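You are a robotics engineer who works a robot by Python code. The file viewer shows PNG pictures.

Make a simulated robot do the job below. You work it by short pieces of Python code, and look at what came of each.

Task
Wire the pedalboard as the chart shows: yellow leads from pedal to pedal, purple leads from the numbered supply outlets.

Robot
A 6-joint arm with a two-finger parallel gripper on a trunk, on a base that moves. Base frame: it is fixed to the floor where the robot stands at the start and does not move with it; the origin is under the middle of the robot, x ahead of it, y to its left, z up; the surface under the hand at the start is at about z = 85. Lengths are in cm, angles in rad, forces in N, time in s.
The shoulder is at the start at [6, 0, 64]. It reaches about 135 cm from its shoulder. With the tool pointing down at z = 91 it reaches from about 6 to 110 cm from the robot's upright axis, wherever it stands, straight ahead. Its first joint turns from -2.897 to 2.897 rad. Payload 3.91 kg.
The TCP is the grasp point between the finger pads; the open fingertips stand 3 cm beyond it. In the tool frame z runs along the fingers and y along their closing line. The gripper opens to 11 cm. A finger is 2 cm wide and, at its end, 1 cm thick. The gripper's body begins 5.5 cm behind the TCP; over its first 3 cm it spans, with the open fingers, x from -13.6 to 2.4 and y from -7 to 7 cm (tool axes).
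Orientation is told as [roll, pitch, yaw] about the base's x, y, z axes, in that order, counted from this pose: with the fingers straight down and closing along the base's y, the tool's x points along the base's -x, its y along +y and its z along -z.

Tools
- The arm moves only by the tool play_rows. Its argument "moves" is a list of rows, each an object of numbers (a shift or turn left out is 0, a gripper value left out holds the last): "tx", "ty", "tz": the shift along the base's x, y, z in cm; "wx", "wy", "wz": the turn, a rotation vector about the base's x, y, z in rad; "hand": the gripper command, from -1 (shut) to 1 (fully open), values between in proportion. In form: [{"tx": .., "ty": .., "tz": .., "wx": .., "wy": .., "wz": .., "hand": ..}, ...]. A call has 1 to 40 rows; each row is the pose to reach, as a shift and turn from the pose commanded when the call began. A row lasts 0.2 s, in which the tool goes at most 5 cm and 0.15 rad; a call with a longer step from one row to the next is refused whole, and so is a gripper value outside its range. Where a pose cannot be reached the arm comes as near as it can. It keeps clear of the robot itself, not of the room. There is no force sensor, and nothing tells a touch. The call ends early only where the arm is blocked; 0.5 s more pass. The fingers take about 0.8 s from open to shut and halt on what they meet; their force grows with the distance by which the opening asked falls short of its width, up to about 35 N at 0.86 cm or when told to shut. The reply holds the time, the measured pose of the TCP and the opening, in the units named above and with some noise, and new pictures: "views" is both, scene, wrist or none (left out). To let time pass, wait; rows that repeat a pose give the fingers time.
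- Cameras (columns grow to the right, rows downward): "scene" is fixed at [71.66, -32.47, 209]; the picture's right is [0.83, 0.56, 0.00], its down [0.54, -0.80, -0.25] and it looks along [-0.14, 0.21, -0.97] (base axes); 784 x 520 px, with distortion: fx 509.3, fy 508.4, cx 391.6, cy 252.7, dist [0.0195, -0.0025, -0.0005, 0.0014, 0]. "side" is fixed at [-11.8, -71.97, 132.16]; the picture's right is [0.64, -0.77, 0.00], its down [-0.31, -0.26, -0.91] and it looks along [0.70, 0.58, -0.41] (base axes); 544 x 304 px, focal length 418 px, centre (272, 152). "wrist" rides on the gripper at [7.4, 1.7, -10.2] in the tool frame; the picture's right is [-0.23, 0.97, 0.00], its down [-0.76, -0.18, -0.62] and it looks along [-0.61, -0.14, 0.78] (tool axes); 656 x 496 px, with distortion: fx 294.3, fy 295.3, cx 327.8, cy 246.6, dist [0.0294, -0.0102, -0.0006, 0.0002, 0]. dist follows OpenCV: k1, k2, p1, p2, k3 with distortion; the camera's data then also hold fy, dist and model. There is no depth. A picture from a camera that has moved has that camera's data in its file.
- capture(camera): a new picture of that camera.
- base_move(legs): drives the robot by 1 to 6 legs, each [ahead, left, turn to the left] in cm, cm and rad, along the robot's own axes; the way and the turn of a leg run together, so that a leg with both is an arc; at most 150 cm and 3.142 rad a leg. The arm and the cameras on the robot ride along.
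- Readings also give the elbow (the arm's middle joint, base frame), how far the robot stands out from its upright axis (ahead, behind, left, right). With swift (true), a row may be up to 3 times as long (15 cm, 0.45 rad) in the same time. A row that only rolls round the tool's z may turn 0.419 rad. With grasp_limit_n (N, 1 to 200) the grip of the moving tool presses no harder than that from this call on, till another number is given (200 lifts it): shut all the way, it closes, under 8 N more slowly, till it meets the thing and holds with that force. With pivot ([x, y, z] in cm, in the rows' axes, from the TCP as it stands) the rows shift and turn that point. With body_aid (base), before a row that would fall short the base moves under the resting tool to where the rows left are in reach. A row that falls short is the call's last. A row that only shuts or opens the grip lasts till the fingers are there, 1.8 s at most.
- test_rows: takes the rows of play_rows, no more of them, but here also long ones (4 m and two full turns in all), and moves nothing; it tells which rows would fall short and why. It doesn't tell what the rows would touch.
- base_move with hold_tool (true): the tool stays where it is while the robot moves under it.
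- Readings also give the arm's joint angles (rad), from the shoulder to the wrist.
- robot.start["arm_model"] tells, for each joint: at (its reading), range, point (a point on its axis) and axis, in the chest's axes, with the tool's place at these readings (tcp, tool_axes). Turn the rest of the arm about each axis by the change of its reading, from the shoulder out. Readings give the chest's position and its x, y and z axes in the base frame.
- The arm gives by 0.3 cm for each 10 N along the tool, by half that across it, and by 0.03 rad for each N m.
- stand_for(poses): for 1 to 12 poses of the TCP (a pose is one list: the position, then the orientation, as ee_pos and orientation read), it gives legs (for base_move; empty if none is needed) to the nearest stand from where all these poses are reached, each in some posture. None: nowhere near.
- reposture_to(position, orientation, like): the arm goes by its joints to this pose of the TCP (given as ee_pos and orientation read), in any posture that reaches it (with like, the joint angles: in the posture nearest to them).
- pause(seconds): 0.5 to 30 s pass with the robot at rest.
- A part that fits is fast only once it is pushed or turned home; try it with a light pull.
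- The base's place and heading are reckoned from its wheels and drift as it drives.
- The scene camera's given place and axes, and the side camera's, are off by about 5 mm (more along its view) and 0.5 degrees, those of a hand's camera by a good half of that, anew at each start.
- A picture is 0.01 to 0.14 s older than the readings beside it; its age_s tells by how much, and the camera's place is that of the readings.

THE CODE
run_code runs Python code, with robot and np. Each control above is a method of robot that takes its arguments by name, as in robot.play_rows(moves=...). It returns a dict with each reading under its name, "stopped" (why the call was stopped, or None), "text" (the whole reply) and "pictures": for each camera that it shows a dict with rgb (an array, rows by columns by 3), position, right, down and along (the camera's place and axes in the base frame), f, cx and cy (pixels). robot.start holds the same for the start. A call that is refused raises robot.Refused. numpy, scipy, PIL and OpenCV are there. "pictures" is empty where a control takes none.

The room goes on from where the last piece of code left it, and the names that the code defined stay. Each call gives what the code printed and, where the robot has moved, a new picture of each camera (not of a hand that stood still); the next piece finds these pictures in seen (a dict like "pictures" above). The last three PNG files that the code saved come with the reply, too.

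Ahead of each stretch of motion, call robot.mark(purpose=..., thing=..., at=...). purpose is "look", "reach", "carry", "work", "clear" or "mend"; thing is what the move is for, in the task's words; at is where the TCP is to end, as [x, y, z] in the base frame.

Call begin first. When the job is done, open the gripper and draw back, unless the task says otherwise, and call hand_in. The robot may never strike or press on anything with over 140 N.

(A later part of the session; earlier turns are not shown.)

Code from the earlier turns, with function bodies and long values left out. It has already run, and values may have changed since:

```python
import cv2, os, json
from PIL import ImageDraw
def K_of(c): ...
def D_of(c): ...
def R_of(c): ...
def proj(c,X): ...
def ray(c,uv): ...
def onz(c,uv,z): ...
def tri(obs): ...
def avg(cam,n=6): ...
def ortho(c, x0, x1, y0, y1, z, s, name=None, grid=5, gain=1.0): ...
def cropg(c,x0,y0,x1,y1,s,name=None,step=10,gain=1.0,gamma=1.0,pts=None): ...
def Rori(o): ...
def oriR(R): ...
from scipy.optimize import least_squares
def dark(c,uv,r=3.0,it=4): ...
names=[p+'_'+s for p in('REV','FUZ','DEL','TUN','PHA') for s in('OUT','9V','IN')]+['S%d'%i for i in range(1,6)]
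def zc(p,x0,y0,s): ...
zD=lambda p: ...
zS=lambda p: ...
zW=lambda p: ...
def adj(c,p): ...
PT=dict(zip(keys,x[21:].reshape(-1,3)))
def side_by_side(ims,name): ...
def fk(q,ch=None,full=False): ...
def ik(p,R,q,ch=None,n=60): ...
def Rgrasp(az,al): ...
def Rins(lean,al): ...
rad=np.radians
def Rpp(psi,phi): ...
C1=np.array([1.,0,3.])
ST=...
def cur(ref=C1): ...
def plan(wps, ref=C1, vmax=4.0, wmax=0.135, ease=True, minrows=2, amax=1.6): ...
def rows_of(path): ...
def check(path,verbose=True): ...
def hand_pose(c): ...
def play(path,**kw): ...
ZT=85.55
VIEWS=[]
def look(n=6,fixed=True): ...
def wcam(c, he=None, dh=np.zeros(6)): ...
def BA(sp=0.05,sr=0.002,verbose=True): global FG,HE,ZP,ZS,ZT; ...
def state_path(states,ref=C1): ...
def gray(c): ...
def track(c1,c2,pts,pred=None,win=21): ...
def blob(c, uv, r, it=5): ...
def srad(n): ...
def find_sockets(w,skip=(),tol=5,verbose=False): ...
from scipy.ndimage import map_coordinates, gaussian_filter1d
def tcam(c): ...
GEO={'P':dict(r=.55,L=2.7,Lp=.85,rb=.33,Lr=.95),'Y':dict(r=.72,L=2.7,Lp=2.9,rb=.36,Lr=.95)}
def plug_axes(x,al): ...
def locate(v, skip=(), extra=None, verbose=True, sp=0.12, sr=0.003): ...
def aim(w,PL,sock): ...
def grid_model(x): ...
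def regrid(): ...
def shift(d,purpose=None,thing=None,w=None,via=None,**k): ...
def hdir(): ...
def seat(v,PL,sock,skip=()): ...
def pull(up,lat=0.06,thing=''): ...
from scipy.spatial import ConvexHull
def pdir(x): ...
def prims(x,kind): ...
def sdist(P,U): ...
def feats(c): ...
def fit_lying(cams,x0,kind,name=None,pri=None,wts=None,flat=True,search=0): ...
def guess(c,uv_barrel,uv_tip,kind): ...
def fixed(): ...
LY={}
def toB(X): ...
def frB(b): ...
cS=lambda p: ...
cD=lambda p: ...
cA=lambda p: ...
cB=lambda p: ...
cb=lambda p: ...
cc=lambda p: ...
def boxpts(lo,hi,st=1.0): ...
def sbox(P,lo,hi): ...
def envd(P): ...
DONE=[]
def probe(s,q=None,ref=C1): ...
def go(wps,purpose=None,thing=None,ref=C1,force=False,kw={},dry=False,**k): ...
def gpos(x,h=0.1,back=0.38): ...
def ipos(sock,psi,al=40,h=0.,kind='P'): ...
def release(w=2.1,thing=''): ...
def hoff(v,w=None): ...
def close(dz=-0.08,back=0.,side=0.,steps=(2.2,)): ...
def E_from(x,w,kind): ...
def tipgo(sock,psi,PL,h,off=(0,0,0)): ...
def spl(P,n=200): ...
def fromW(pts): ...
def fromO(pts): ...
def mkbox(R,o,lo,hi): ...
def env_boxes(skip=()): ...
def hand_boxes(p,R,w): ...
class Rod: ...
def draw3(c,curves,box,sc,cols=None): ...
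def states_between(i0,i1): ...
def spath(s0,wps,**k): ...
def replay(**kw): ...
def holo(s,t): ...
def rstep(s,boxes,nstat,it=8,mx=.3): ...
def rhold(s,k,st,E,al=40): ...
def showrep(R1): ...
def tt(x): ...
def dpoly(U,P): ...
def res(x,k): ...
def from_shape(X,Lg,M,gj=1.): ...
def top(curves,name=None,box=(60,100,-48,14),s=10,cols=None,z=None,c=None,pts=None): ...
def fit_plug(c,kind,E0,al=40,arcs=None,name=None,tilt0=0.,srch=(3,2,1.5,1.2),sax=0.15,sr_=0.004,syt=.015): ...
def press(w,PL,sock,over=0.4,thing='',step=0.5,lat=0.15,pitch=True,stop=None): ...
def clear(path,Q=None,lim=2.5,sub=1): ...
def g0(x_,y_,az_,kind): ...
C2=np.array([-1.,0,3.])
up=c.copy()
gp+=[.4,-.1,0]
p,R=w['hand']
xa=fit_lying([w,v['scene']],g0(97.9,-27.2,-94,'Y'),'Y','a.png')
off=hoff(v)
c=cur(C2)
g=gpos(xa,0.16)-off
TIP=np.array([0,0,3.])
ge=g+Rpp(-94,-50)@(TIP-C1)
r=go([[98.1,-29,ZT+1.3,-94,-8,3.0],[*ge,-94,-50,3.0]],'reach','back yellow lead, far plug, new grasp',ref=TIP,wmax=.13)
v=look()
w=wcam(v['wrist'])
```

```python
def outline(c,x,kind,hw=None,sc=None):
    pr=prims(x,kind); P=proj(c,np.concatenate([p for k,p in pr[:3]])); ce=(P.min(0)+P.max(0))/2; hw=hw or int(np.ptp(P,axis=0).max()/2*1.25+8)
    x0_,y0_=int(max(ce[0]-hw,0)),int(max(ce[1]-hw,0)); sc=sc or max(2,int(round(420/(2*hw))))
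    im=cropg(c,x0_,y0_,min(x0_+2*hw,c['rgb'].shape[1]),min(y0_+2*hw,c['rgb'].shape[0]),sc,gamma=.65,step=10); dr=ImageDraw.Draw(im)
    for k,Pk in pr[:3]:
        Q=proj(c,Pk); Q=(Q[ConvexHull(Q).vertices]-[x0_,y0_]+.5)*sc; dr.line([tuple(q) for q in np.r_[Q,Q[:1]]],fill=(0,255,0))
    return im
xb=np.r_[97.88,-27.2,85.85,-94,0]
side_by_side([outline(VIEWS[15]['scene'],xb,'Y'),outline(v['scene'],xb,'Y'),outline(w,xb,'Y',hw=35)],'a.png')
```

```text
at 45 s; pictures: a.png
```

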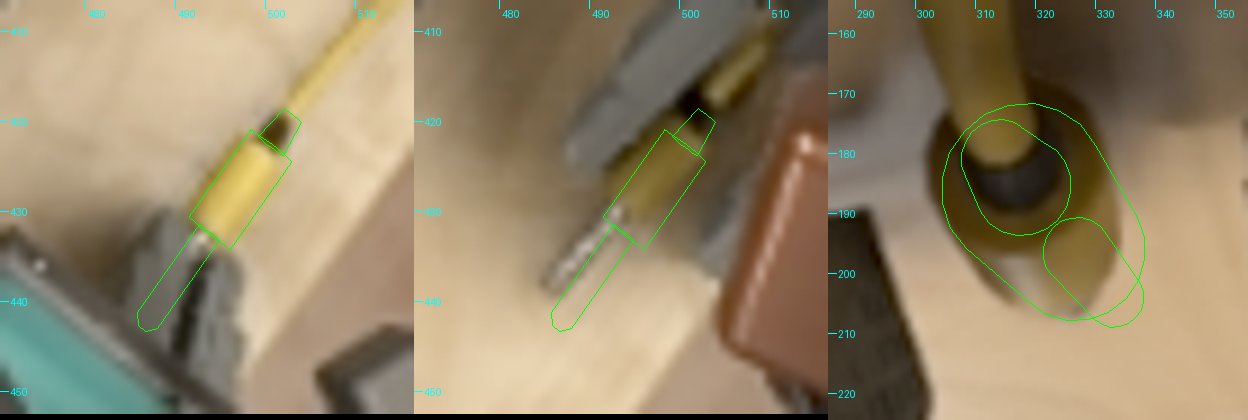

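```python
r=close(-.16,.42,-.2,steps=(2.2,))
v=look(10); E0=np.array([1.25,.02,1.9]); PL=fit_plug(v['wrist'],'Y',E0,sax=.05,sr_=.05,srch=(4,3,2,1.5,1.2))
w=wcam(v['wrist']); p,R=w['hand']; a=R@PL['a']; xb=np.r_[p+R@(PL['E']+PL['a']*1.35),np.degrees(np.arctan2(a[1],a[0])),np.degrees(np.arcsin(a[2]))]; print(xb)
side_by_side([PL['im'],outline(v['scene'],xb,'Y'),cropg(v['wrist'],299,162,352,222,8,gamma=.5)],'a.png')
```

```text
t 45.5 ee-cmd [-0.297  0.105  0.071] dR [-0.     0.003  0.001] grip 1.22 q [ 0.098  0.63   1.161 -0.89   1.408  1.726]
view 17 camTCP-cmd [-0.265  0.059  0.251] dR [-0.002  0.005 -0.003]
E [ 1.199 -0.004  1.838] axial -0.01 tilt -6.9 ytilt 0.6 dr [0.01  0.123] tip [-1.884  0.054  6.572] {'front': (17, 0.19), 'rear': (30, 0.4), 'base': (23, 0.2)}
[ 97.917 -26.894  85.872 -93.583  -6.791]
at 46 s; pictures: scene, wrist, side, a.png
```

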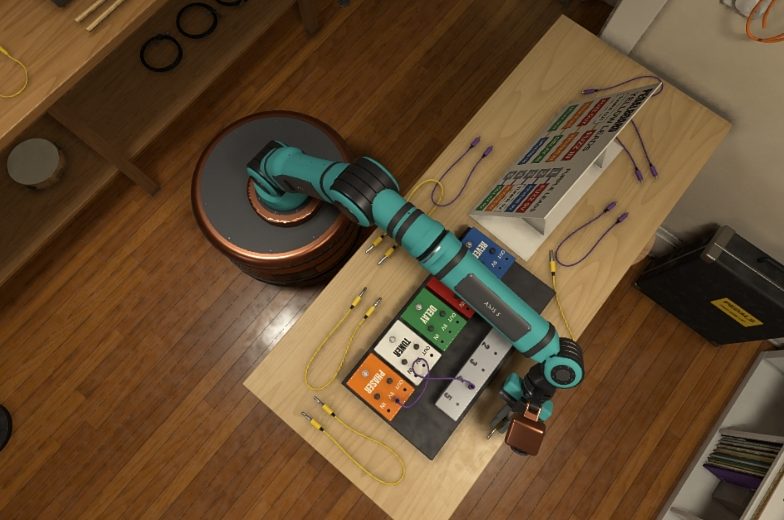

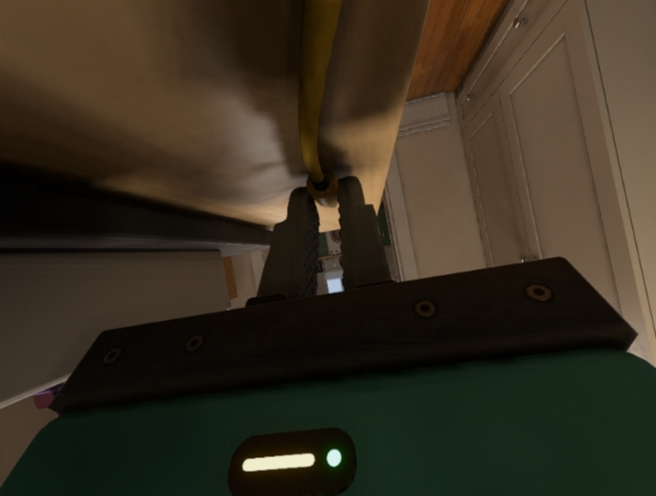

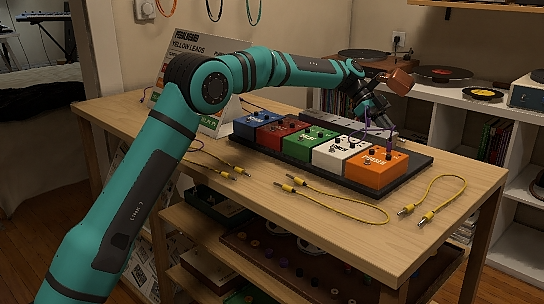

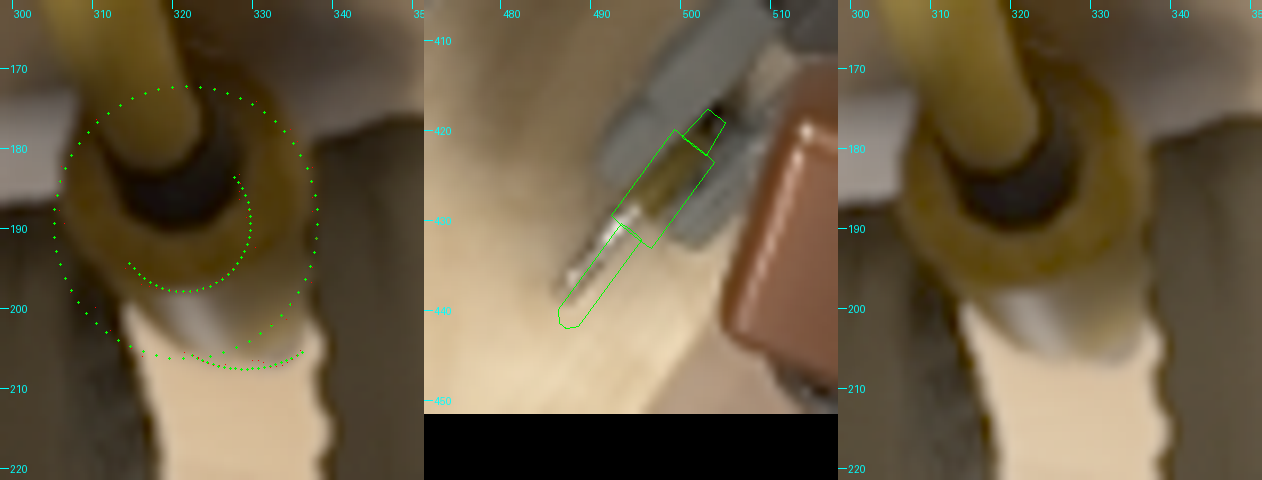

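```python
GEO['Y'].update(r=.655,rb=.37)
def E_px(c,uv,s=1.0,al=40):
    # rear-face centre on the pixel's ray, s behind the finger corner along the plug
    tc=tcam(c); d=ray(tc,uv); a=plug_axes(np.zeros(5),al)[0]; t=((C1-tc['position'])@a-s)/(d@a); return tc['position']+t*d
def depth_in(PL): 
    a,e1,e2=plug_axes(np.zeros(5),PL['al']); s=(C1-PL['E'])@a; return s,(C1-PL['E']-PL['a']*s)@e1
PL=fit_plug(v['wrist'],'Y',E_px(v['wrist'],(320.8,182.7)),sax=.3,sr_=.004,srch=(2,1.5,1.2),arcs={'rear':[(-180,180)],'base':[(60,250)],'front':[(185,235)]})
print(depth_in(PL))
p,R=w['hand']; a=R@PL['a']; xb=np.r_[p+R@(PL['E']+PL['a']*1.35),np.degrees(np.arctan2(a[1],a[0])),np.degrees(np.arcsin(a[2]))]; print(xb,p+R@C1)
side_by_side([PL['im'],outline(v['scene'],xb,'Y')],'a.png')
```

```text
E [1.592 0.057 1.702] axial -0.37 tilt 0.2 ytilt -1.7 dr [-0.009  0.003] tip [-2.057 -0.11   6.013] {'front': (17, 0.11), 'rear': (48, 0.29), 'base': (32, 0.19)}
(np.float64(1.374875441825151), np.float64(0.3864088903122953))
[ 97.949 -26.548  85.826 -95.84    0.394] [ 97.928 -26.573  85.44 ]
at 46 s; pictures: a.png
```

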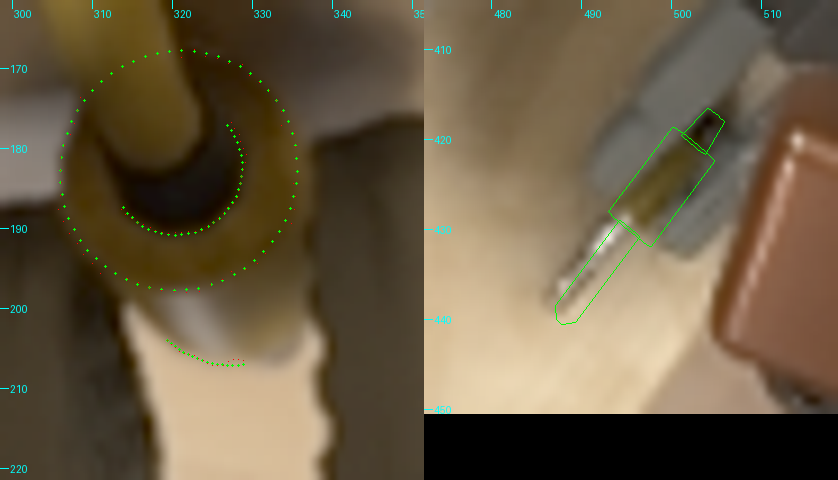

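```python
robot.mark(purpose='mend',thing='back yellow lead, far plug, grip nearer its rear',at=[float(t) for t in ST['p']])
c=cur(); a_=c.copy(); a_[5]=1.9; b_=a_.copy(); b_[:3]+=-hdir()*.42+[0,0,-.15]; c_=b_.copy(); c_[5]=0
r=play(state_path([a_,b_,b_,c_]))
YA={'rear':[(-180,180)],'base':[(90,250)],'front':[(185,235)]}
def fit_auto(c,kind,al=40,s=1.0,**k):
    # coarse search for the rear rim, then the edge fit
    img=(c['rgb'].astype(float)/255)**0.7*255; th=rad(np.arange(0,360,8.)); g=GEO[kind]; best=(-1,None)
    n=np.c_[np.cos(th),np.sin(th)]; sm=cv2.GaussianBlur(img,(0,0),.6)
    r1=g['r']*294/12.95; r2=g['rb']*294/12.95
    def ed(ce,r):
        A=[np.stack([map_coordinates(sm[...,j],[(ce+n*(r+d))[:,1],(ce+n*(r+d))[:,0]],order=1) for j in range(3)],-1) for d in(-1,1)]
        return np.minimum(np.linalg.norm(A[1]-A[0],axis=1),25).mean()
    for du in np.arange(318,326,.5):
        for dv in np.arange(179,194,.5):
            sc=ed(np.array([du,dv]),r1)+ed(np.array([du-.3,dv-.3]),r2)
            if sc>best[0]: best=(sc,(du,dv))
    k.setdefault('srch',(2.5,1.5,1.2)); k.setdefault('sax',.25); k.setdefault('arcs',YA if kind=='Y' else None)
    PL=fit_plug(c,kind,E_px(c,best[1],s,al),al=al,**k); print('start',best[1],'corner behind rear face %.2f, axis above corner %.2f'%depth_in(PL)); return PL
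v=look(10); PL=fit_auto(v['wrist'],'Y')
def inhand(v,PL):
    p,R=wcam(v['wrist'])['hand']; a=R@PL['a']; return np.r_[p+R@(PL['E']+PL['a']*1.35),np.degrees(np.arctan2(a[1],a[0])),np.degrees(np.arcsin(a[2]))]
side_by_side([PL['im'],outline(v['scene'],inhand(v,PL),'Y')],'a.png')
```

```text
t 46.9 ee-cmd [-0.156  0.136  0.021] dR [-0.004  0.006 -0.002] grip 1.24 q [ 0.093  0.632  1.161 -0.888  1.412  1.73 ]
view 18 camTCP-cmd [-0.299  0.155  0.054] dR [-0.002  0.008 -0.004]
E [1.212 0.01  1.602] axial -0.21 tilt -1.4 ytilt -0.8 dr [-0.01   0.001] tip [-2.313 -0.069  6.017] {'front': (13, 0.07), 'rear': (47, 0.29), 'base': (27, 0.12)}
start (np.float64(321.5), np.float64(192.0)) corner behind rear face 1.21, axis above corner 0.71
at 47 s; pictures: scene, wrist, side, a.png
```

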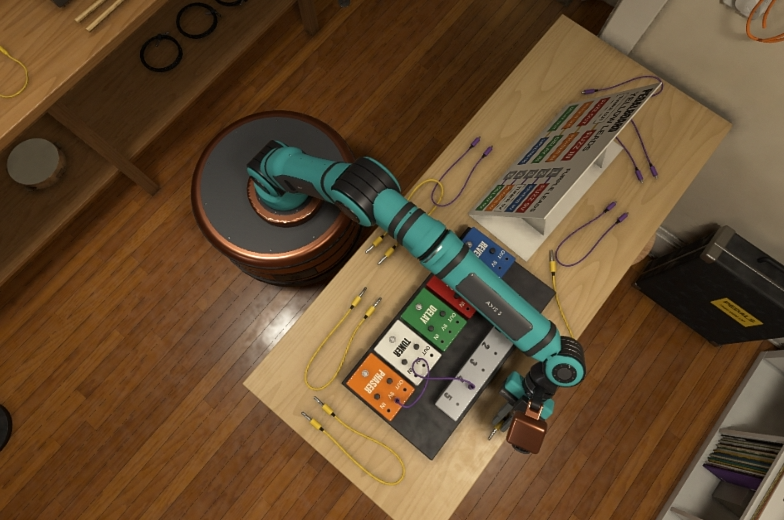

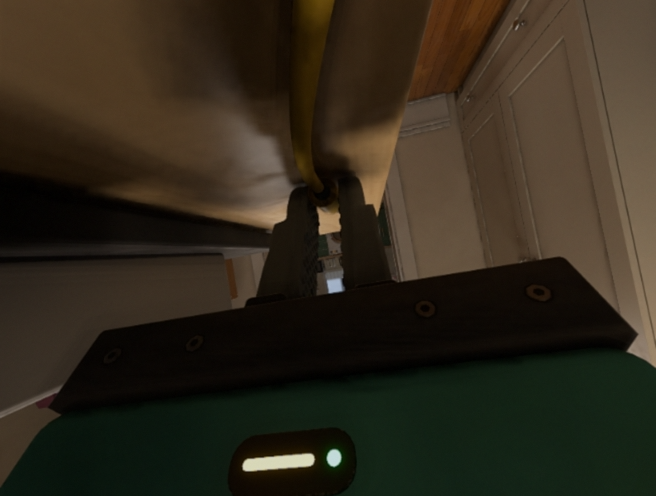

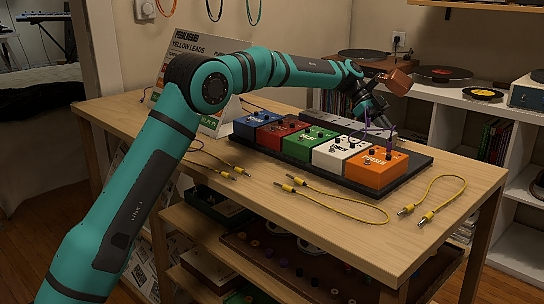

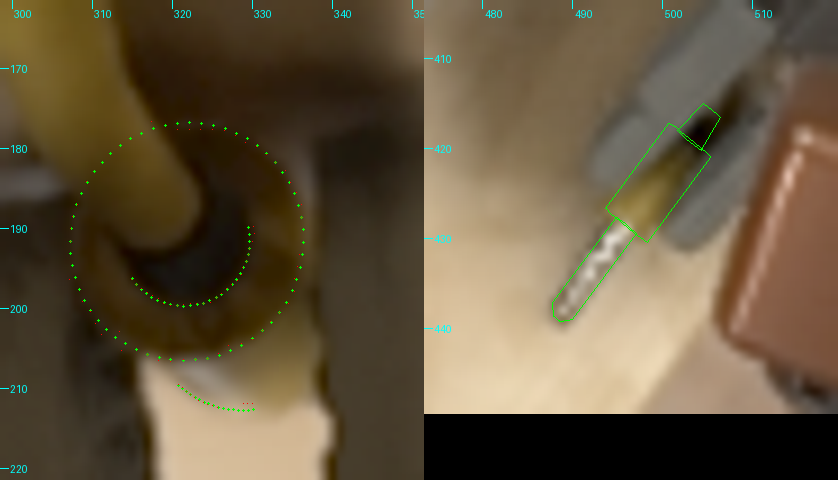

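```python
def tipgo(sock,psi,PL,h,off=(-.45,.15,.05)):
    al=PL['al']+PL['tilt']; R=Rpp(psi,al); return np.r_[PT[sock]+[0,0,h]-np.array(off)-R@PL['tip']+R@C1,psi,al,0]
t=tipgo('FUZ_OUT',-175,PL,1.4); print(t)
r=go([[97.8,-25.5,93,-97,-44,0],[90.5,-15,105,-130,-5,0],[t[0]+2,t[1]-1.5,t[2]+3.5,-169,33,0],t],'carry','yellow lead to FUZZ OUT',vmax=3.5,wmax=.125)
v=look(10); PL=fit_auto(v['wrist'],'Y',s=1.15); w,f=locate(v,skip=DONE+['FUZ_OUT'],sp=.15); tip,a=aim(w,PL,'FUZ_OUT')
side_by_side([cropg(v['wrist'],230,100,430,280,3,gamma=.7,step=20,pts=proj(w,[PT[n] for n in names])),PL['im']],'a.png')
```

```text
[  78.751   -3.358   97.414 -175.      38.602    0.   ]
rows 21 ikerr 0.00 margin [2.684 1.389 0.656 1.99  0.108 0.124] qend [ 0.081 -0.021  1.826  0.168  0.677  2.878]
{'body-supply': (2.0, 0), 'finger-table': (1.1, 0)}
t 52.2 ee-cmd [-0.048  0.289 -0.044] dR [0.    0.005 0.004] grip 1.24 q [ 0.079 -0.03   1.829  0.168  0.682  2.878]
view 19 camTCP-cmd [-0.035  0.171  0.127] dR [0.    0.005 0.006]
E [1.304 0.05  1.475] axial -0.21 tilt -0.1 ytilt 0.2 dr [-0.018  0.002] tip [-2.319  0.072  5.81 ] {'front': (16, 0.09), 'rear': (49, 0.27), 'base': (27, 0.11)}
start (np.float64(322.0), np.float64(191.0)) corner behind rear face 1.36, axis above corner 0.74
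dh [-0.275 -0.148 -0.007  0.001  0.002 -0.002] {'REV_OUT': [-0.0, 0.0], 'REV_9V': [0.0, -0.0], 'REV_IN': [0.1, -0.1], 'FUZ_9V': [-0.2, 0.1], 'FUZ_IN': [0.2, 0.0], 'DEL_OUT': [0.0, -0.0], 'DEL_9V': [0.0, 0.1], 'DEL_IN': [0.0, 0.1], 'S1': [0.0, -0.0], 'S2': [-0.0, -0.0], 'S3': [-0.1, 0.0]}
tip-socket [-0.022 -0.265  1.615] axis [-0.029 -0.005 -1.   ] hand-cmd at tip [-0.351  0.036  0.108]
at 52 s; pictures: scene, wrist, side, a.png
```

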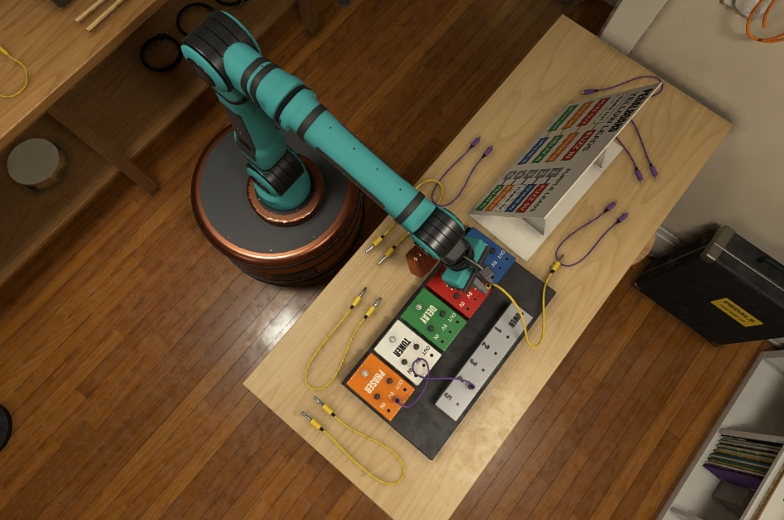

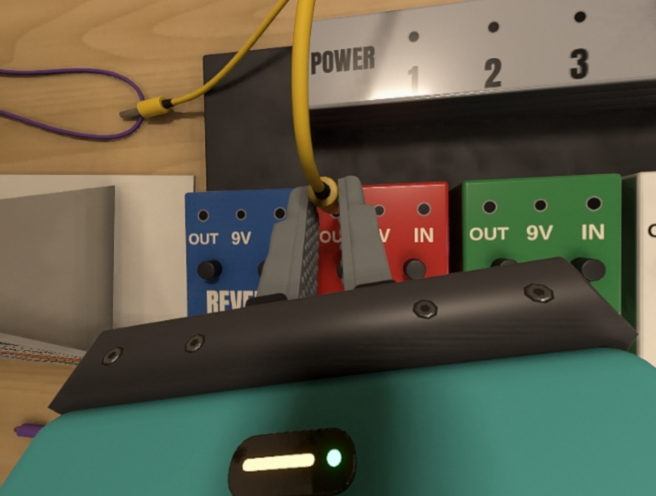

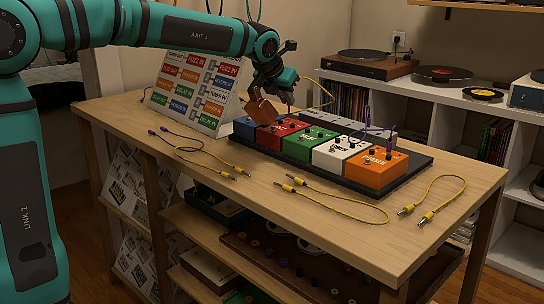

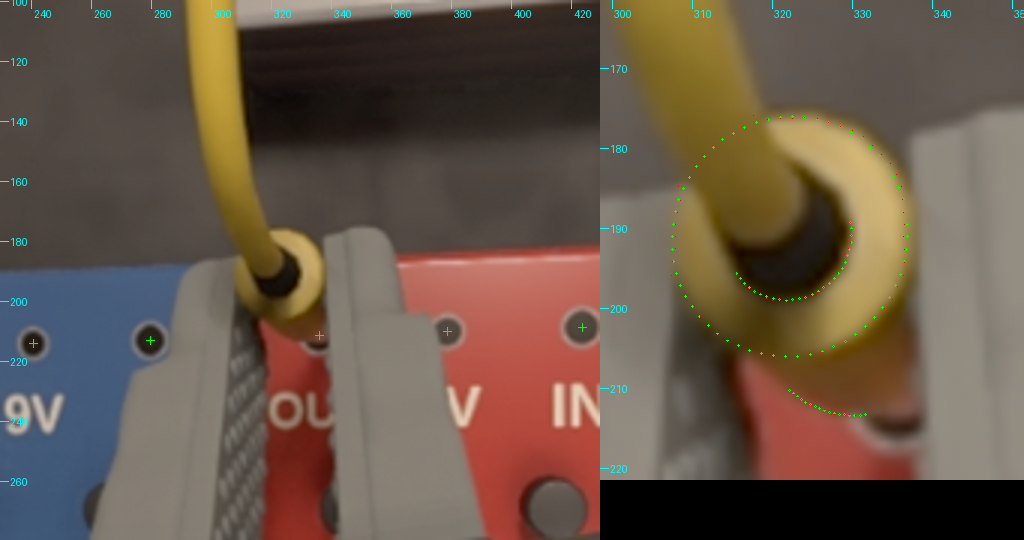

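```python
GEO['Y'].update(r=.665,rb=.355)
PL=fit_auto(v['wrist'],'Y',s=1.15,sax=.12); tip,a=aim(w,PL,'FUZ_OUT')
def inhand(v,PL,w=None):
    p,R=(w or wcam(v['wrist']))['hand']; a=R@PL['a']; return np.r_[p+R@(PL['E']+PL['a']*1.35),np.degrees(np.arctan2(a[1],a[0])),np.degrees(np.arcsin(a[2]))]
print(proj(w,tip))
side_by_side([outline(v['side'],inhand(v,PL,w),'Y'),outline(w,inhand(v,PL,w),'Y'),cropg(v['wrist'],315,195,345,225,14,gamma=.7,step=5)],'a.png')
```

```text
E [1.229 0.03  1.622] axial -0.05 tilt 0.0 ytilt 0.3 dr [0.001 0.001] tip [-2.403  0.065  5.95 ] {'front': (16, 0.09), 'rear': (49, 0.26), 'base': (27, 0.11)}
start (np.float64(322.5), np.float64(191.0)) corner behind rear face 1.20, axis above corner 0.71
tip-socket [-0.001 -0.256  1.453] axis [-0.031 -0.007 -1.   ] hand-cmd at tip [-0.352  0.036  0.107]
[337.229 208.679]
at 52 s; pictures: a.png
```

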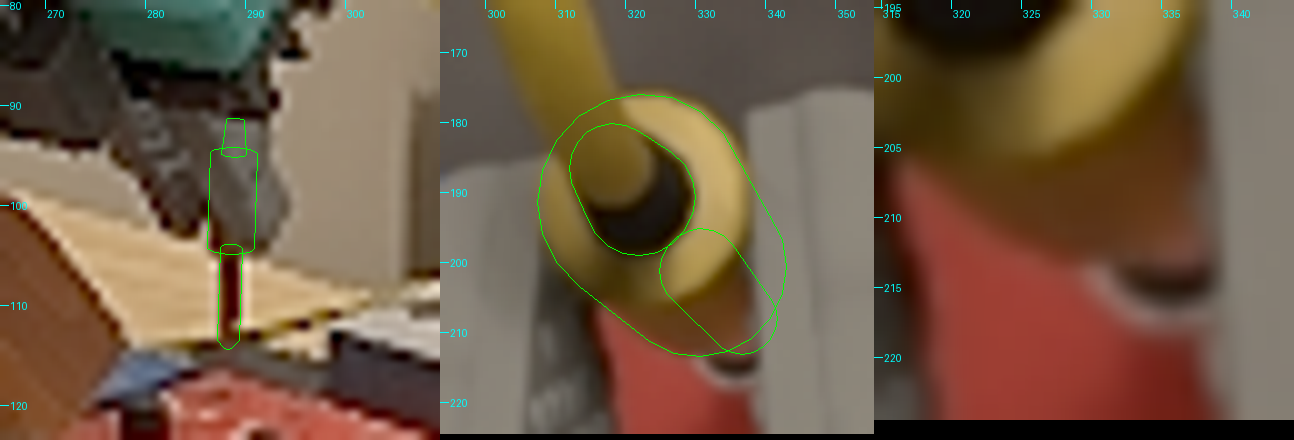

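```python
r=press(w,PL,'FUZ_OUT',thing='yellow lead into FUZZ OUT',step=.6)
v=look(8); PL2=fit_auto(v['wrist'],'Y',s=1.2,sax=.1); seat(v,PL,'FUZ_OUT',DONE)
side_by_side([cropg(v['wrist'],230,100,430,280,3,gamma=.7,step=20),PL2['im'],cropg(v['side'],265,90,315,135,10,gamma=.6)],'a.png')
```

```text
dphi 1.8 {'copper-pedals': (0.7, 1), 'finger-pedals': (-0.3, 1), 'finger-knobs': (1.1, 1)}
t 54.5 ee-cmd [-0.21   0.185  0.459] dR [-0.001 -0.01  -0.002] grip 1.24 q [ 0.077 -0.028  1.922  0.208  0.548  2.838]
view 20 camTCP-cmd [-0.395  0.141  0.491] dR [-0.    -0.008  0.004]
E [1.214 0.027 1.642] axial 0.02 tilt -0.0 ytilt -0.8 dr [-0.001 -0.   ] tip [-2.416 -0.05   5.971] {'front': (17, 0.08), 'rear': (49, 0.28), 'base': (27, 0.11)}
start (np.float64(322.0), np.float64(192.0)) corner behind rear face 1.18, axis above corner 0.71
n 7 front face - socket [-0.046 -0.035  0.108] axis [ 0.015 -0.003 -1.   ] hand-cmd [-0.437 -0.02   0.615]
at 54 s; pictures: scene, wrist, side, a.png
```

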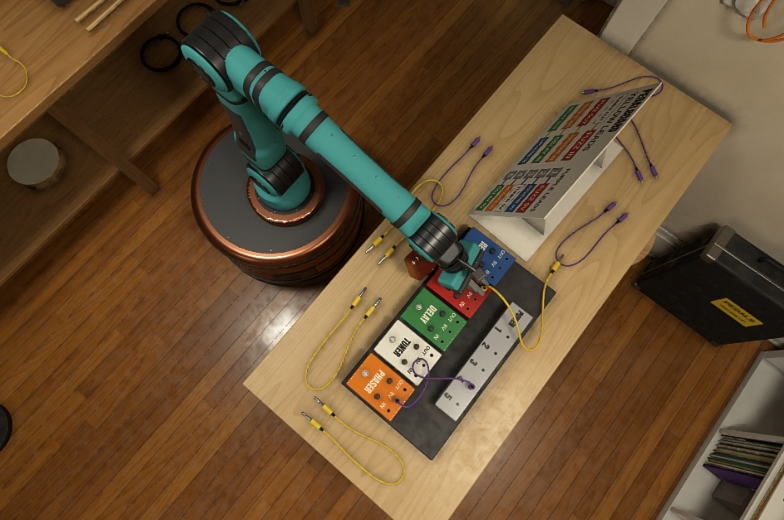

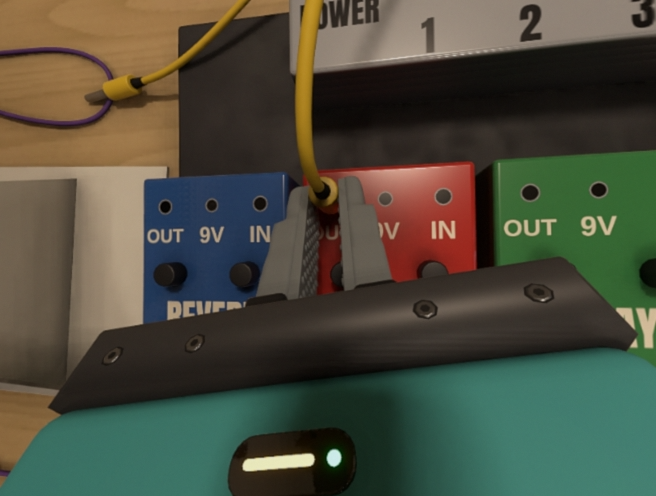

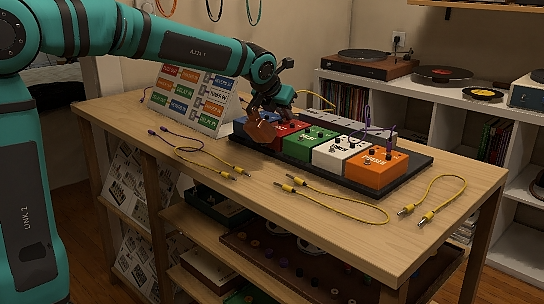

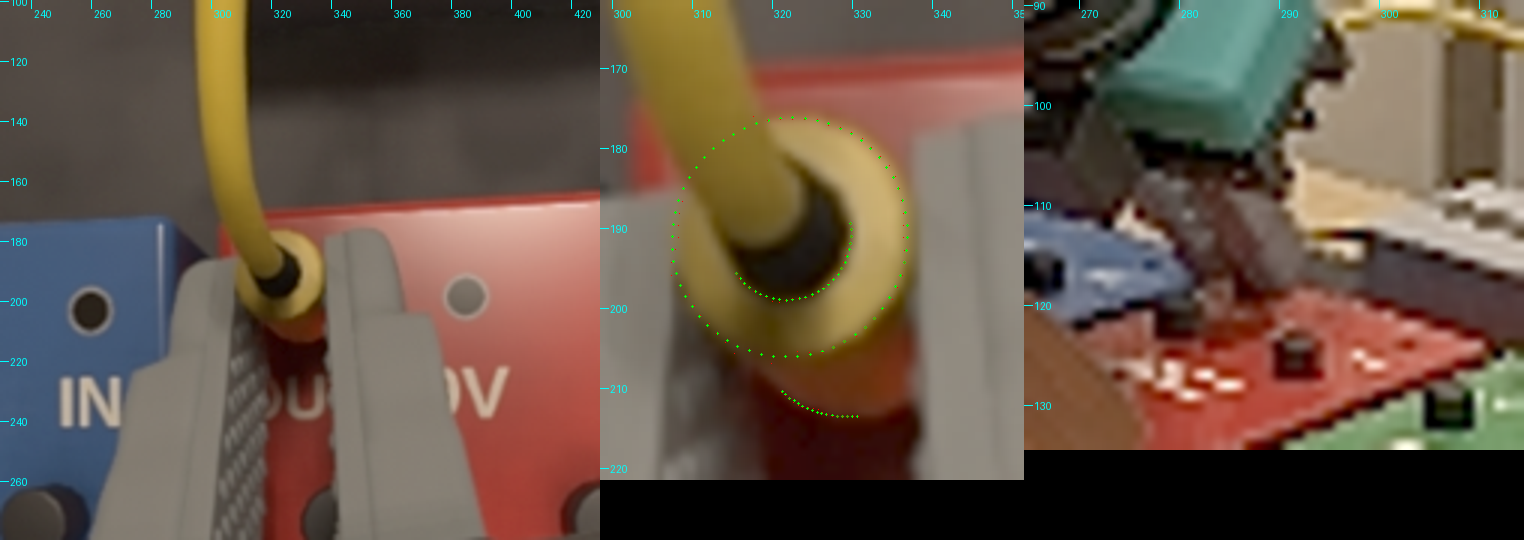

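```python
r=pull(0.51+0.15,lat=.08,thing='yellow lead in FUZZ OUT, light pull')
v=look(8); seat(v,PL,'FUZ_OUT',DONE); w=v['w']
xb=fit_lying([w,v['scene']],guess(v['scene'],(555,266),(562,256),'Y'),'Y','a.png',flat=False)
ortho(v['scene'],75,108,-25,42,86,18,'b.png');
```

```text
t 55.1 ee-cmd [-0.09   0.192 -0.191] dR [-0.002 -0.     0.   ] grip 1.24 q [ 0.077 -0.028  1.918  0.202  0.559  2.841]
view 21 camTCP-cmd [-0.18   0.128 -0.092] dR [ 0.001 -0.001  0.004]
n 7 front face - socket [-0.032 -0.035  0.108] axis [ 0.008 -0.004 -1.   ] hand-cmd [-0.343 -0.013 -0.044]
plug [ 89.567  13.37   86.389  85.975 -12.895]
at 55 s; pictures: scene, wrist, side, a.png, b.png
```

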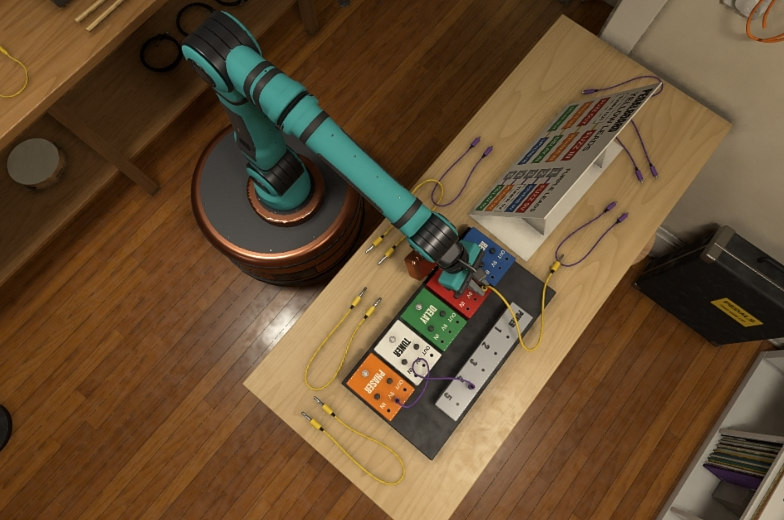

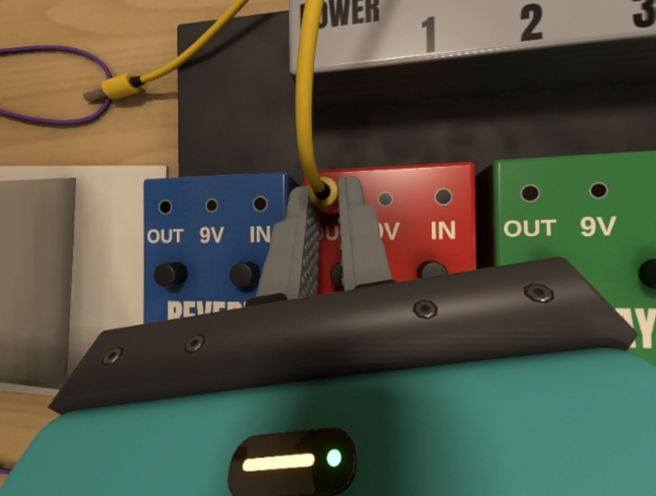

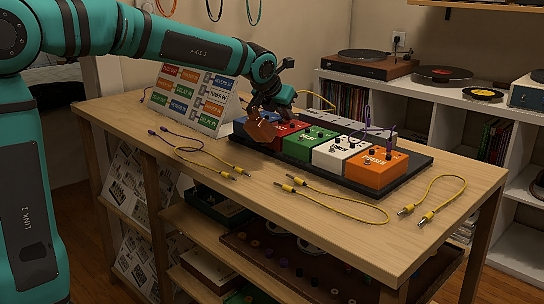

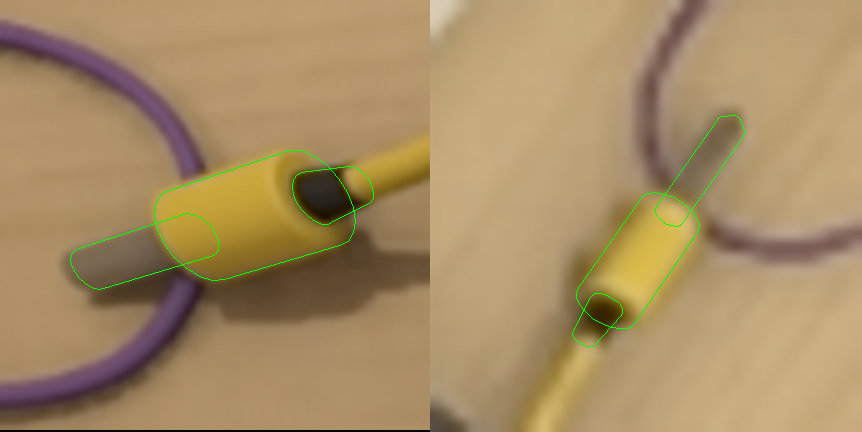

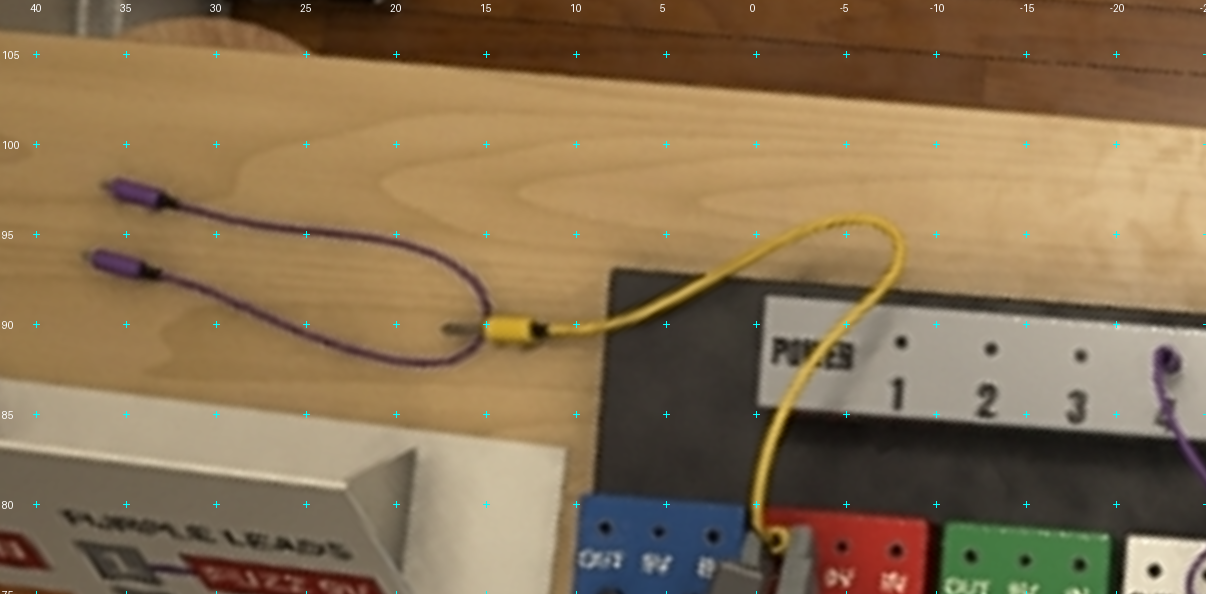

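```python
def gpos2(x,al_deg,s=.92,dep=.55,psi=None):
    # finger corner for a plug pose x: s ahead of the rear face, dep under the axis
    a=pdir(x); dn=np.cross(a,np.cross(a,[0,0,1.])); dn/=np.linalg.norm(dn)
    c=x[:3]+a*(s-1.35)+dn*dep; c[2]=max(c[2],ZT+.1); return c
gp=gpos2(xb,47,.88,.7); print(gp)
probe(np.r_[gp,97,-30,3.0],[0,.5,1.1,.5,1.5,-1.5])
DONE.append('FUZ_OUT')
c=cur(); up=c.copy(); up[:3]+=hdir()*2.0+[0,0,5.5]; up[5]=2.2
wp=[up,[79,-5,105,-135,18,2.6],[86,-2,107,-30,-8,3],[89.8,7,102,62,-24,3],[*(gp+[.35,-.1,4.5]),97,-30,3.0]]
go(wp,dry=True,wmax=.145);
```

```text
[89.524 12.757 85.812]
[ 89.5  12.8  85.8  97.  -30.    3. ] q [-0.02  0.46  1.34  0.53  1.42 -1.77] marg 0.59 err 0.0 {'body-chart': (1.0, 0), 'copper-chart': (2.0, 0), 'cam-supply': (1.8, 0), 'finger-table': (0.6, 0)}
rows 38 ikerr 0.01 margin [2.7   1.405 0.668 2.34  0.296 0.14 ] qend [-0.022  0.462  1.263  0.523  1.487 -1.735]
{'finger-pedals': (1.8, 0), 'finger-knobs': (1.9, 0), 'finger-plugs': (-0.0, 0), 'body-chart': (2.0, 37)}
at 55 s; pictures: none, as the robot has not moved
```

```python
release(2.2,thing='yellow lead in FUZZ OUT')
r=go(wp,'reach','yellow lead, second plug',wmax=.145)
v=look(); w=wcam(v['wrist']); print('corner',w['hand'][0]+w['hand'][1]@C1,cur())
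x2=fit_lying([w],xb,'Y','a.png',flat=False)
outline(w,xb,'Y').save('b.png')
```

```text
t 55.7 ee-cmd [-0.17   0.152 -0.021] dR [-0.002 -0.     0.   ] grip 2.16 q [ 0.077 -0.028  1.916  0.202  0.562  2.843]
rows 38 ikerr 0.01 margin [2.7   1.405 0.667 2.34  0.296 0.14 ] qend [-0.022  0.462  1.263  0.523  1.487 -1.735]
{'finger-pedals': (1.7, 0), 'finger-knobs': (2.0, 0), 'finger-plugs': (0.5, 0), 'body-chart': (2.0, 37)}
t 63.8 ee-cmd [-0.061  0.162 -0.03 ] dR [-0.004  0.001 -0.002] grip 2.98 q [-0.024  0.445  1.279  0.518  1.482 -1.731]
view 22 camTCP-cmd [-0.138  0.079  0.16 ] dR [-0.002  0.    -0.003]
corner [89.737 12.73  90.47 ] [ 89.874  12.657  90.312  97.    -30.      3.   ]
plug [ 89.946  13.338  86.463  87.159 -14.864]
at 64 s; pictures: scene, wrist, side, a.png, b.png
```

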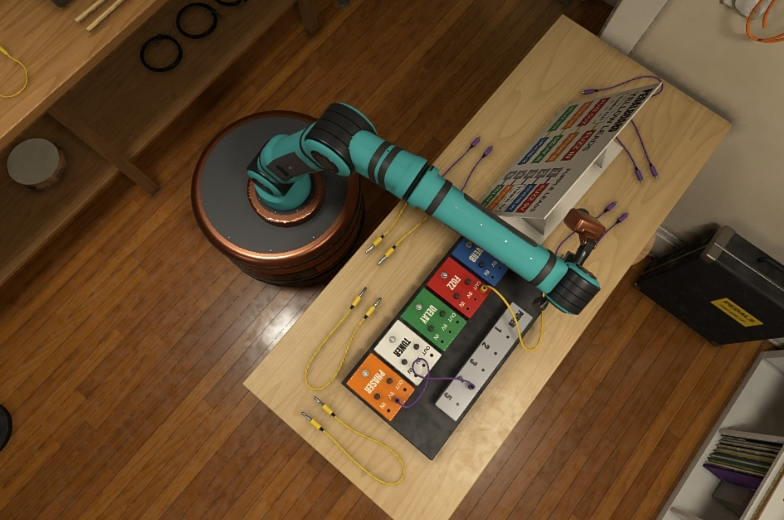

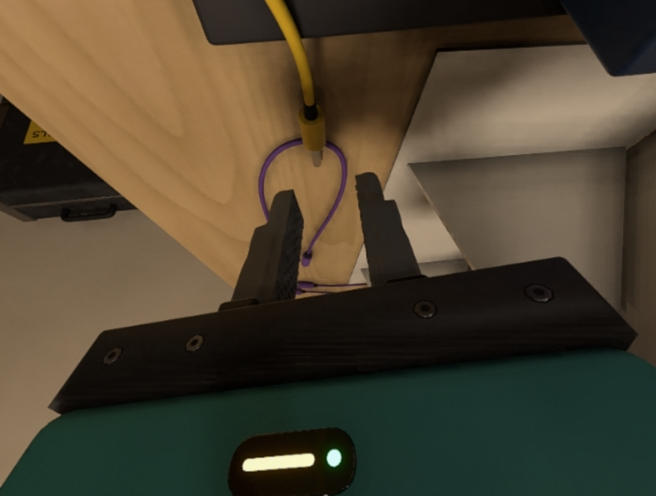

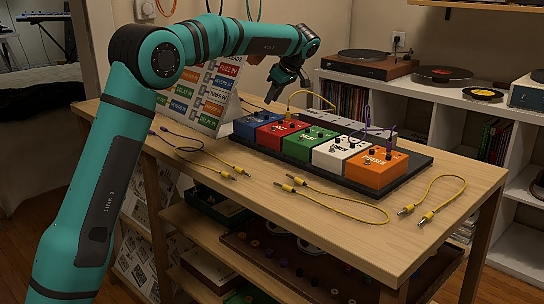

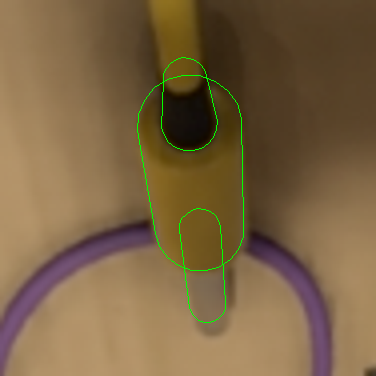

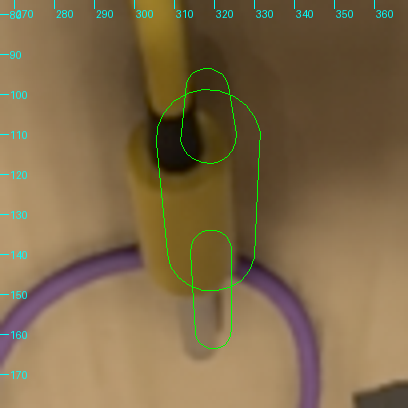

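```python
x2[4]=-13; x2[2]=86.42
d=gpos2(x2,47,.85,.65)-(w['hand'][0]+w['hand'][1]@C1); print(d)
r=shift(d,'reach','yellow lead, second plug',vmax=2.)
v=look(8,False); w=wcam(v['wrist']); p,R=w['hand']
im0=cropg(v['wrist'],280,150,375,235,5,gamma=.6,step=10)
try:
    PL=fit_auto(v['wrist'],'Y',al=47,s=.85,sax=.3,syt=.3); side_by_side([im0,PL['im']],'a.png')
except Exception as e: print(e); im0.save('a.png')
```

```text
[ 0.178 -0.024 -4.571]
rows 4 ikerr 0.00 margin [2.841 1.585 1.238 2.335 0.531 1.228] qend [-0.021  0.474  1.327  0.527  1.421 -1.773]
{'body-chart': (1.5, 3), 'cam-supply': (1.7, 3), 'finger-table': (0.5, 3), 'copper-chart': (2.5, 3)}
t 65.0 ee-cmd [-0.249  0.156  0.061] dR [-0.004  0.003 -0.003] grip 2.98 q [-0.024  0.457  1.344  0.524  1.415 -1.768]
view 23 camTCP-cmd [-0.217  0.182  0.087] dR [-0.004  0.001 -0.004]
E [1.102 0.033 2.155] axial 0.20 tilt 0.7 ytilt -8.0 dr [-0.008  0.   ] tip [-3.036 -0.758  5.92 ] {'front': (11, 0.22), 'rear': (39, 0.4), 'base': (27, 0.12)}
start (np.float64(323.5), np.float64(188.5)) corner behind rear face 0.65, axis above corner 0.56
at 65 s; pictures: scene, wrist, side, a.png
```

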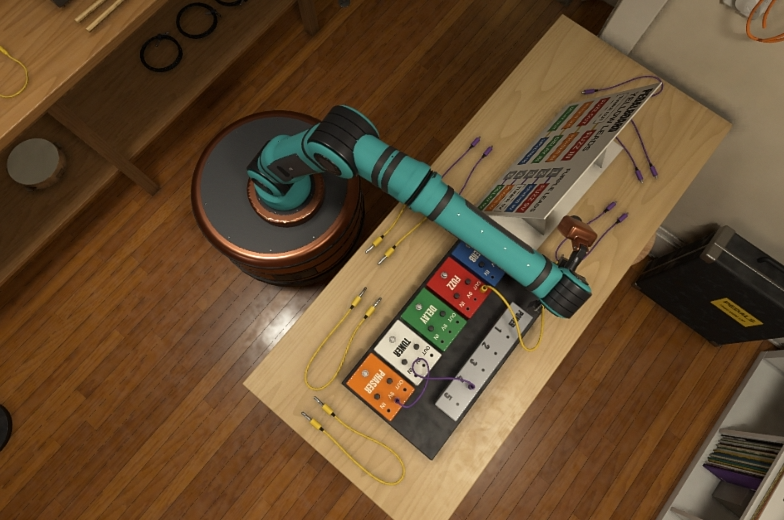

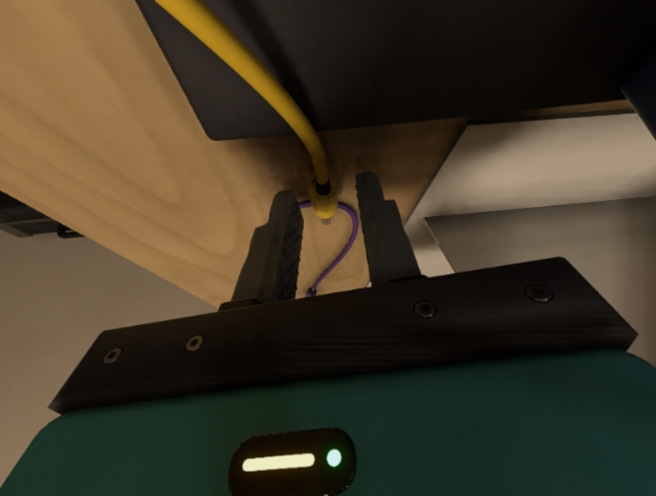

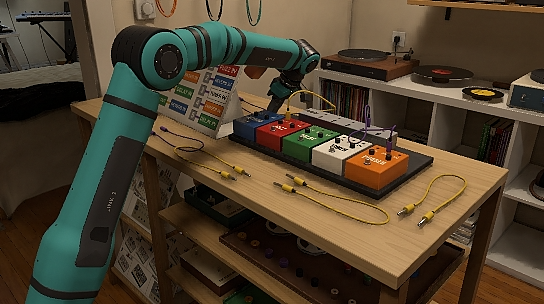

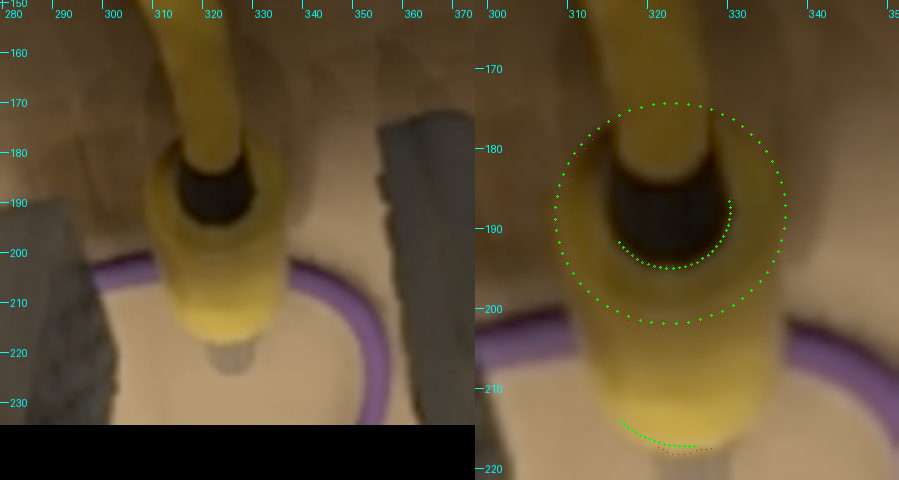

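```python
def fit_plug(c,kind,E0,al=40,arcs=None,name=None,tilt0=0.,srch=(3,2,1.5,1.2),sax=0.15,sr_=0.004,syt=.015):
    g=GEO[kind]; tc=tcam(c); img=(c['rgb'].astype(float)/255)**0.7*255
    arcs=arcs or {'rear':[(-180,180)],'base':[(60,250)],'front':[(160,220)]}
    def pts(x,dr=0.):
        a,e1,e2=plug_axes(x,al); out=[];lab=[]
        for k,(s,r) in {'rear':(0.03,g['r']+x[6]),'base':(0,g['rb']+x[5]),'front':(g['L']-.03,g['r']+x[6]),'tip':(g['L']+g['Lp']-.3,.31)}.items():
            for a0,a1 in arcs.get(k,[]):
                th=rad(np.arange(a0,a1+.1,6 if k!='front' else 3.))
                out.append(x[:3]+s*a+(r+dr)*(np.cos(th)[:,None]*e1+np.sin(th)[:,None]*e2)); lab+=[k]*len(th)
        return proj(tc,np.concatenate(out)),np.array(lab)
    x=np.r_[E0,rad(tilt0),0.,0.,0.]; a0=plug_axes(np.zeros(5),al)[0]
    for sr in srch:
        uv,lab=pts(x); n=pts(x,.02)[0]-uv; n/=np.linalg.norm(n,axis=1,keepdims=True)
        ts=np.arange(-sr-1,sr+1.01,.1); Q=uv[:,None]+ts[None,:,None]*n[:,None]
        pr=np.stack([map_coordinates(img[...,k],[Q[...,1],Q[...,0]],order=3) for k in range(3)],-1)
        gr=np.linalg.norm(gaussian_filter1d(pr,3,axis=1,order=1),axis=2)*10; gr[:,np.abs(ts)>sr]=0
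        j=gr.argmax(1); mag=gr.max(1); ok=(np.abs(ts[j])<sr-.11)&(mag>5); ed=uv+ts[j][:,None]*n; wt=ok*np.clip(mag/25,0,1)
        def res(x):
            e=wt*((pts(x)[0]-ed)*n).sum(1)/.3; e=np.sign(e)*np.sqrt(np.log1p(e*e))
            return np.r_[e,(x[1]-.02)/.04,(x[:3]-E0)@a0/sax,x[4]/syt,x[5]/.02,x[6]/sr_]
        x=least_squares(res,x,x_scale=.02).x
    a,e1,e2=plug_axes(x,al); e=((pts(x)[0]-ed)*n).sum(1)
    tip=x[:3]+a*(g['L']+g['Lp'])
    print('E',x[:3],'axial %.2f tilt %.1f ytilt %.1f'%((x[:3]-E0)@a0,*np.degrees(x[3:5])),'tip',tip,{str(k):(int((ok&(lab==k)).sum()),round(float(np.median(np.abs(e[ok&(lab==k)]))),2)) for k in set(lab) if (ok&(lab==k)).any()})
    x0,y0,sc=299,165,7; im=cropg(c,x0,y0,352,235,sc,gamma=.6,step=10); dr=ImageDraw.Draw(im)
    for p_ in pts(x)[0]: u,v_=(p_-[x0,y0]+.5)*sc; dr.ellipse([u-1,v_-1,u+1,v_+1],fill=(0,255,0))
    for p_ in ed[ok]: u,v_=(p_-[x0,y0]+.5)*sc; dr.point([u,v_],fill=(255,0,0))
    if name: im.save(name)
    return dict(E=x[:3],a=a,tip=tip,tilt=np.degrees(x[3]),kind=kind,al=al,im=im)
YB={'rear':[(-180,180)],'base':[(90,250)],'front':[(200,245)],'tip':[(185,250)]}
r=close(-.04,-.06,0.)
v=look(10,False); PL=fit_auto(v['wrist'],'Y',al=48,s=.8,sax=.2,arcs=YB,srch=(3,2,1.5,1.2),name='a.png')
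```

```text
t 66.1 ee-cmd [-0.302  0.196 -0.049] dR [-0.001 -0.003 -0.003] grip 1.25 q [-0.024  0.454  1.351  0.529  1.407 -1.773]
view 24 camTCP-cmd [-0.354  0.159  0.086] dR [-0.001 -0.006 -0.004]
E [1.071 0.028 2.203] axial 0.21 tilt 2.3 ytilt 0.5 tip [-3.275  0.077  5.813] {'tip': (11, 0.11), 'front': (14, 0.41), 'rear': (43, 0.37), 'base': (27, 0.09)}
start (np.float64(323.5), np.float64(189.0)) corner behind rear face 0.59, axis above corner 0.57
at 66 s; pictures: scene, wrist, side, a.png
```

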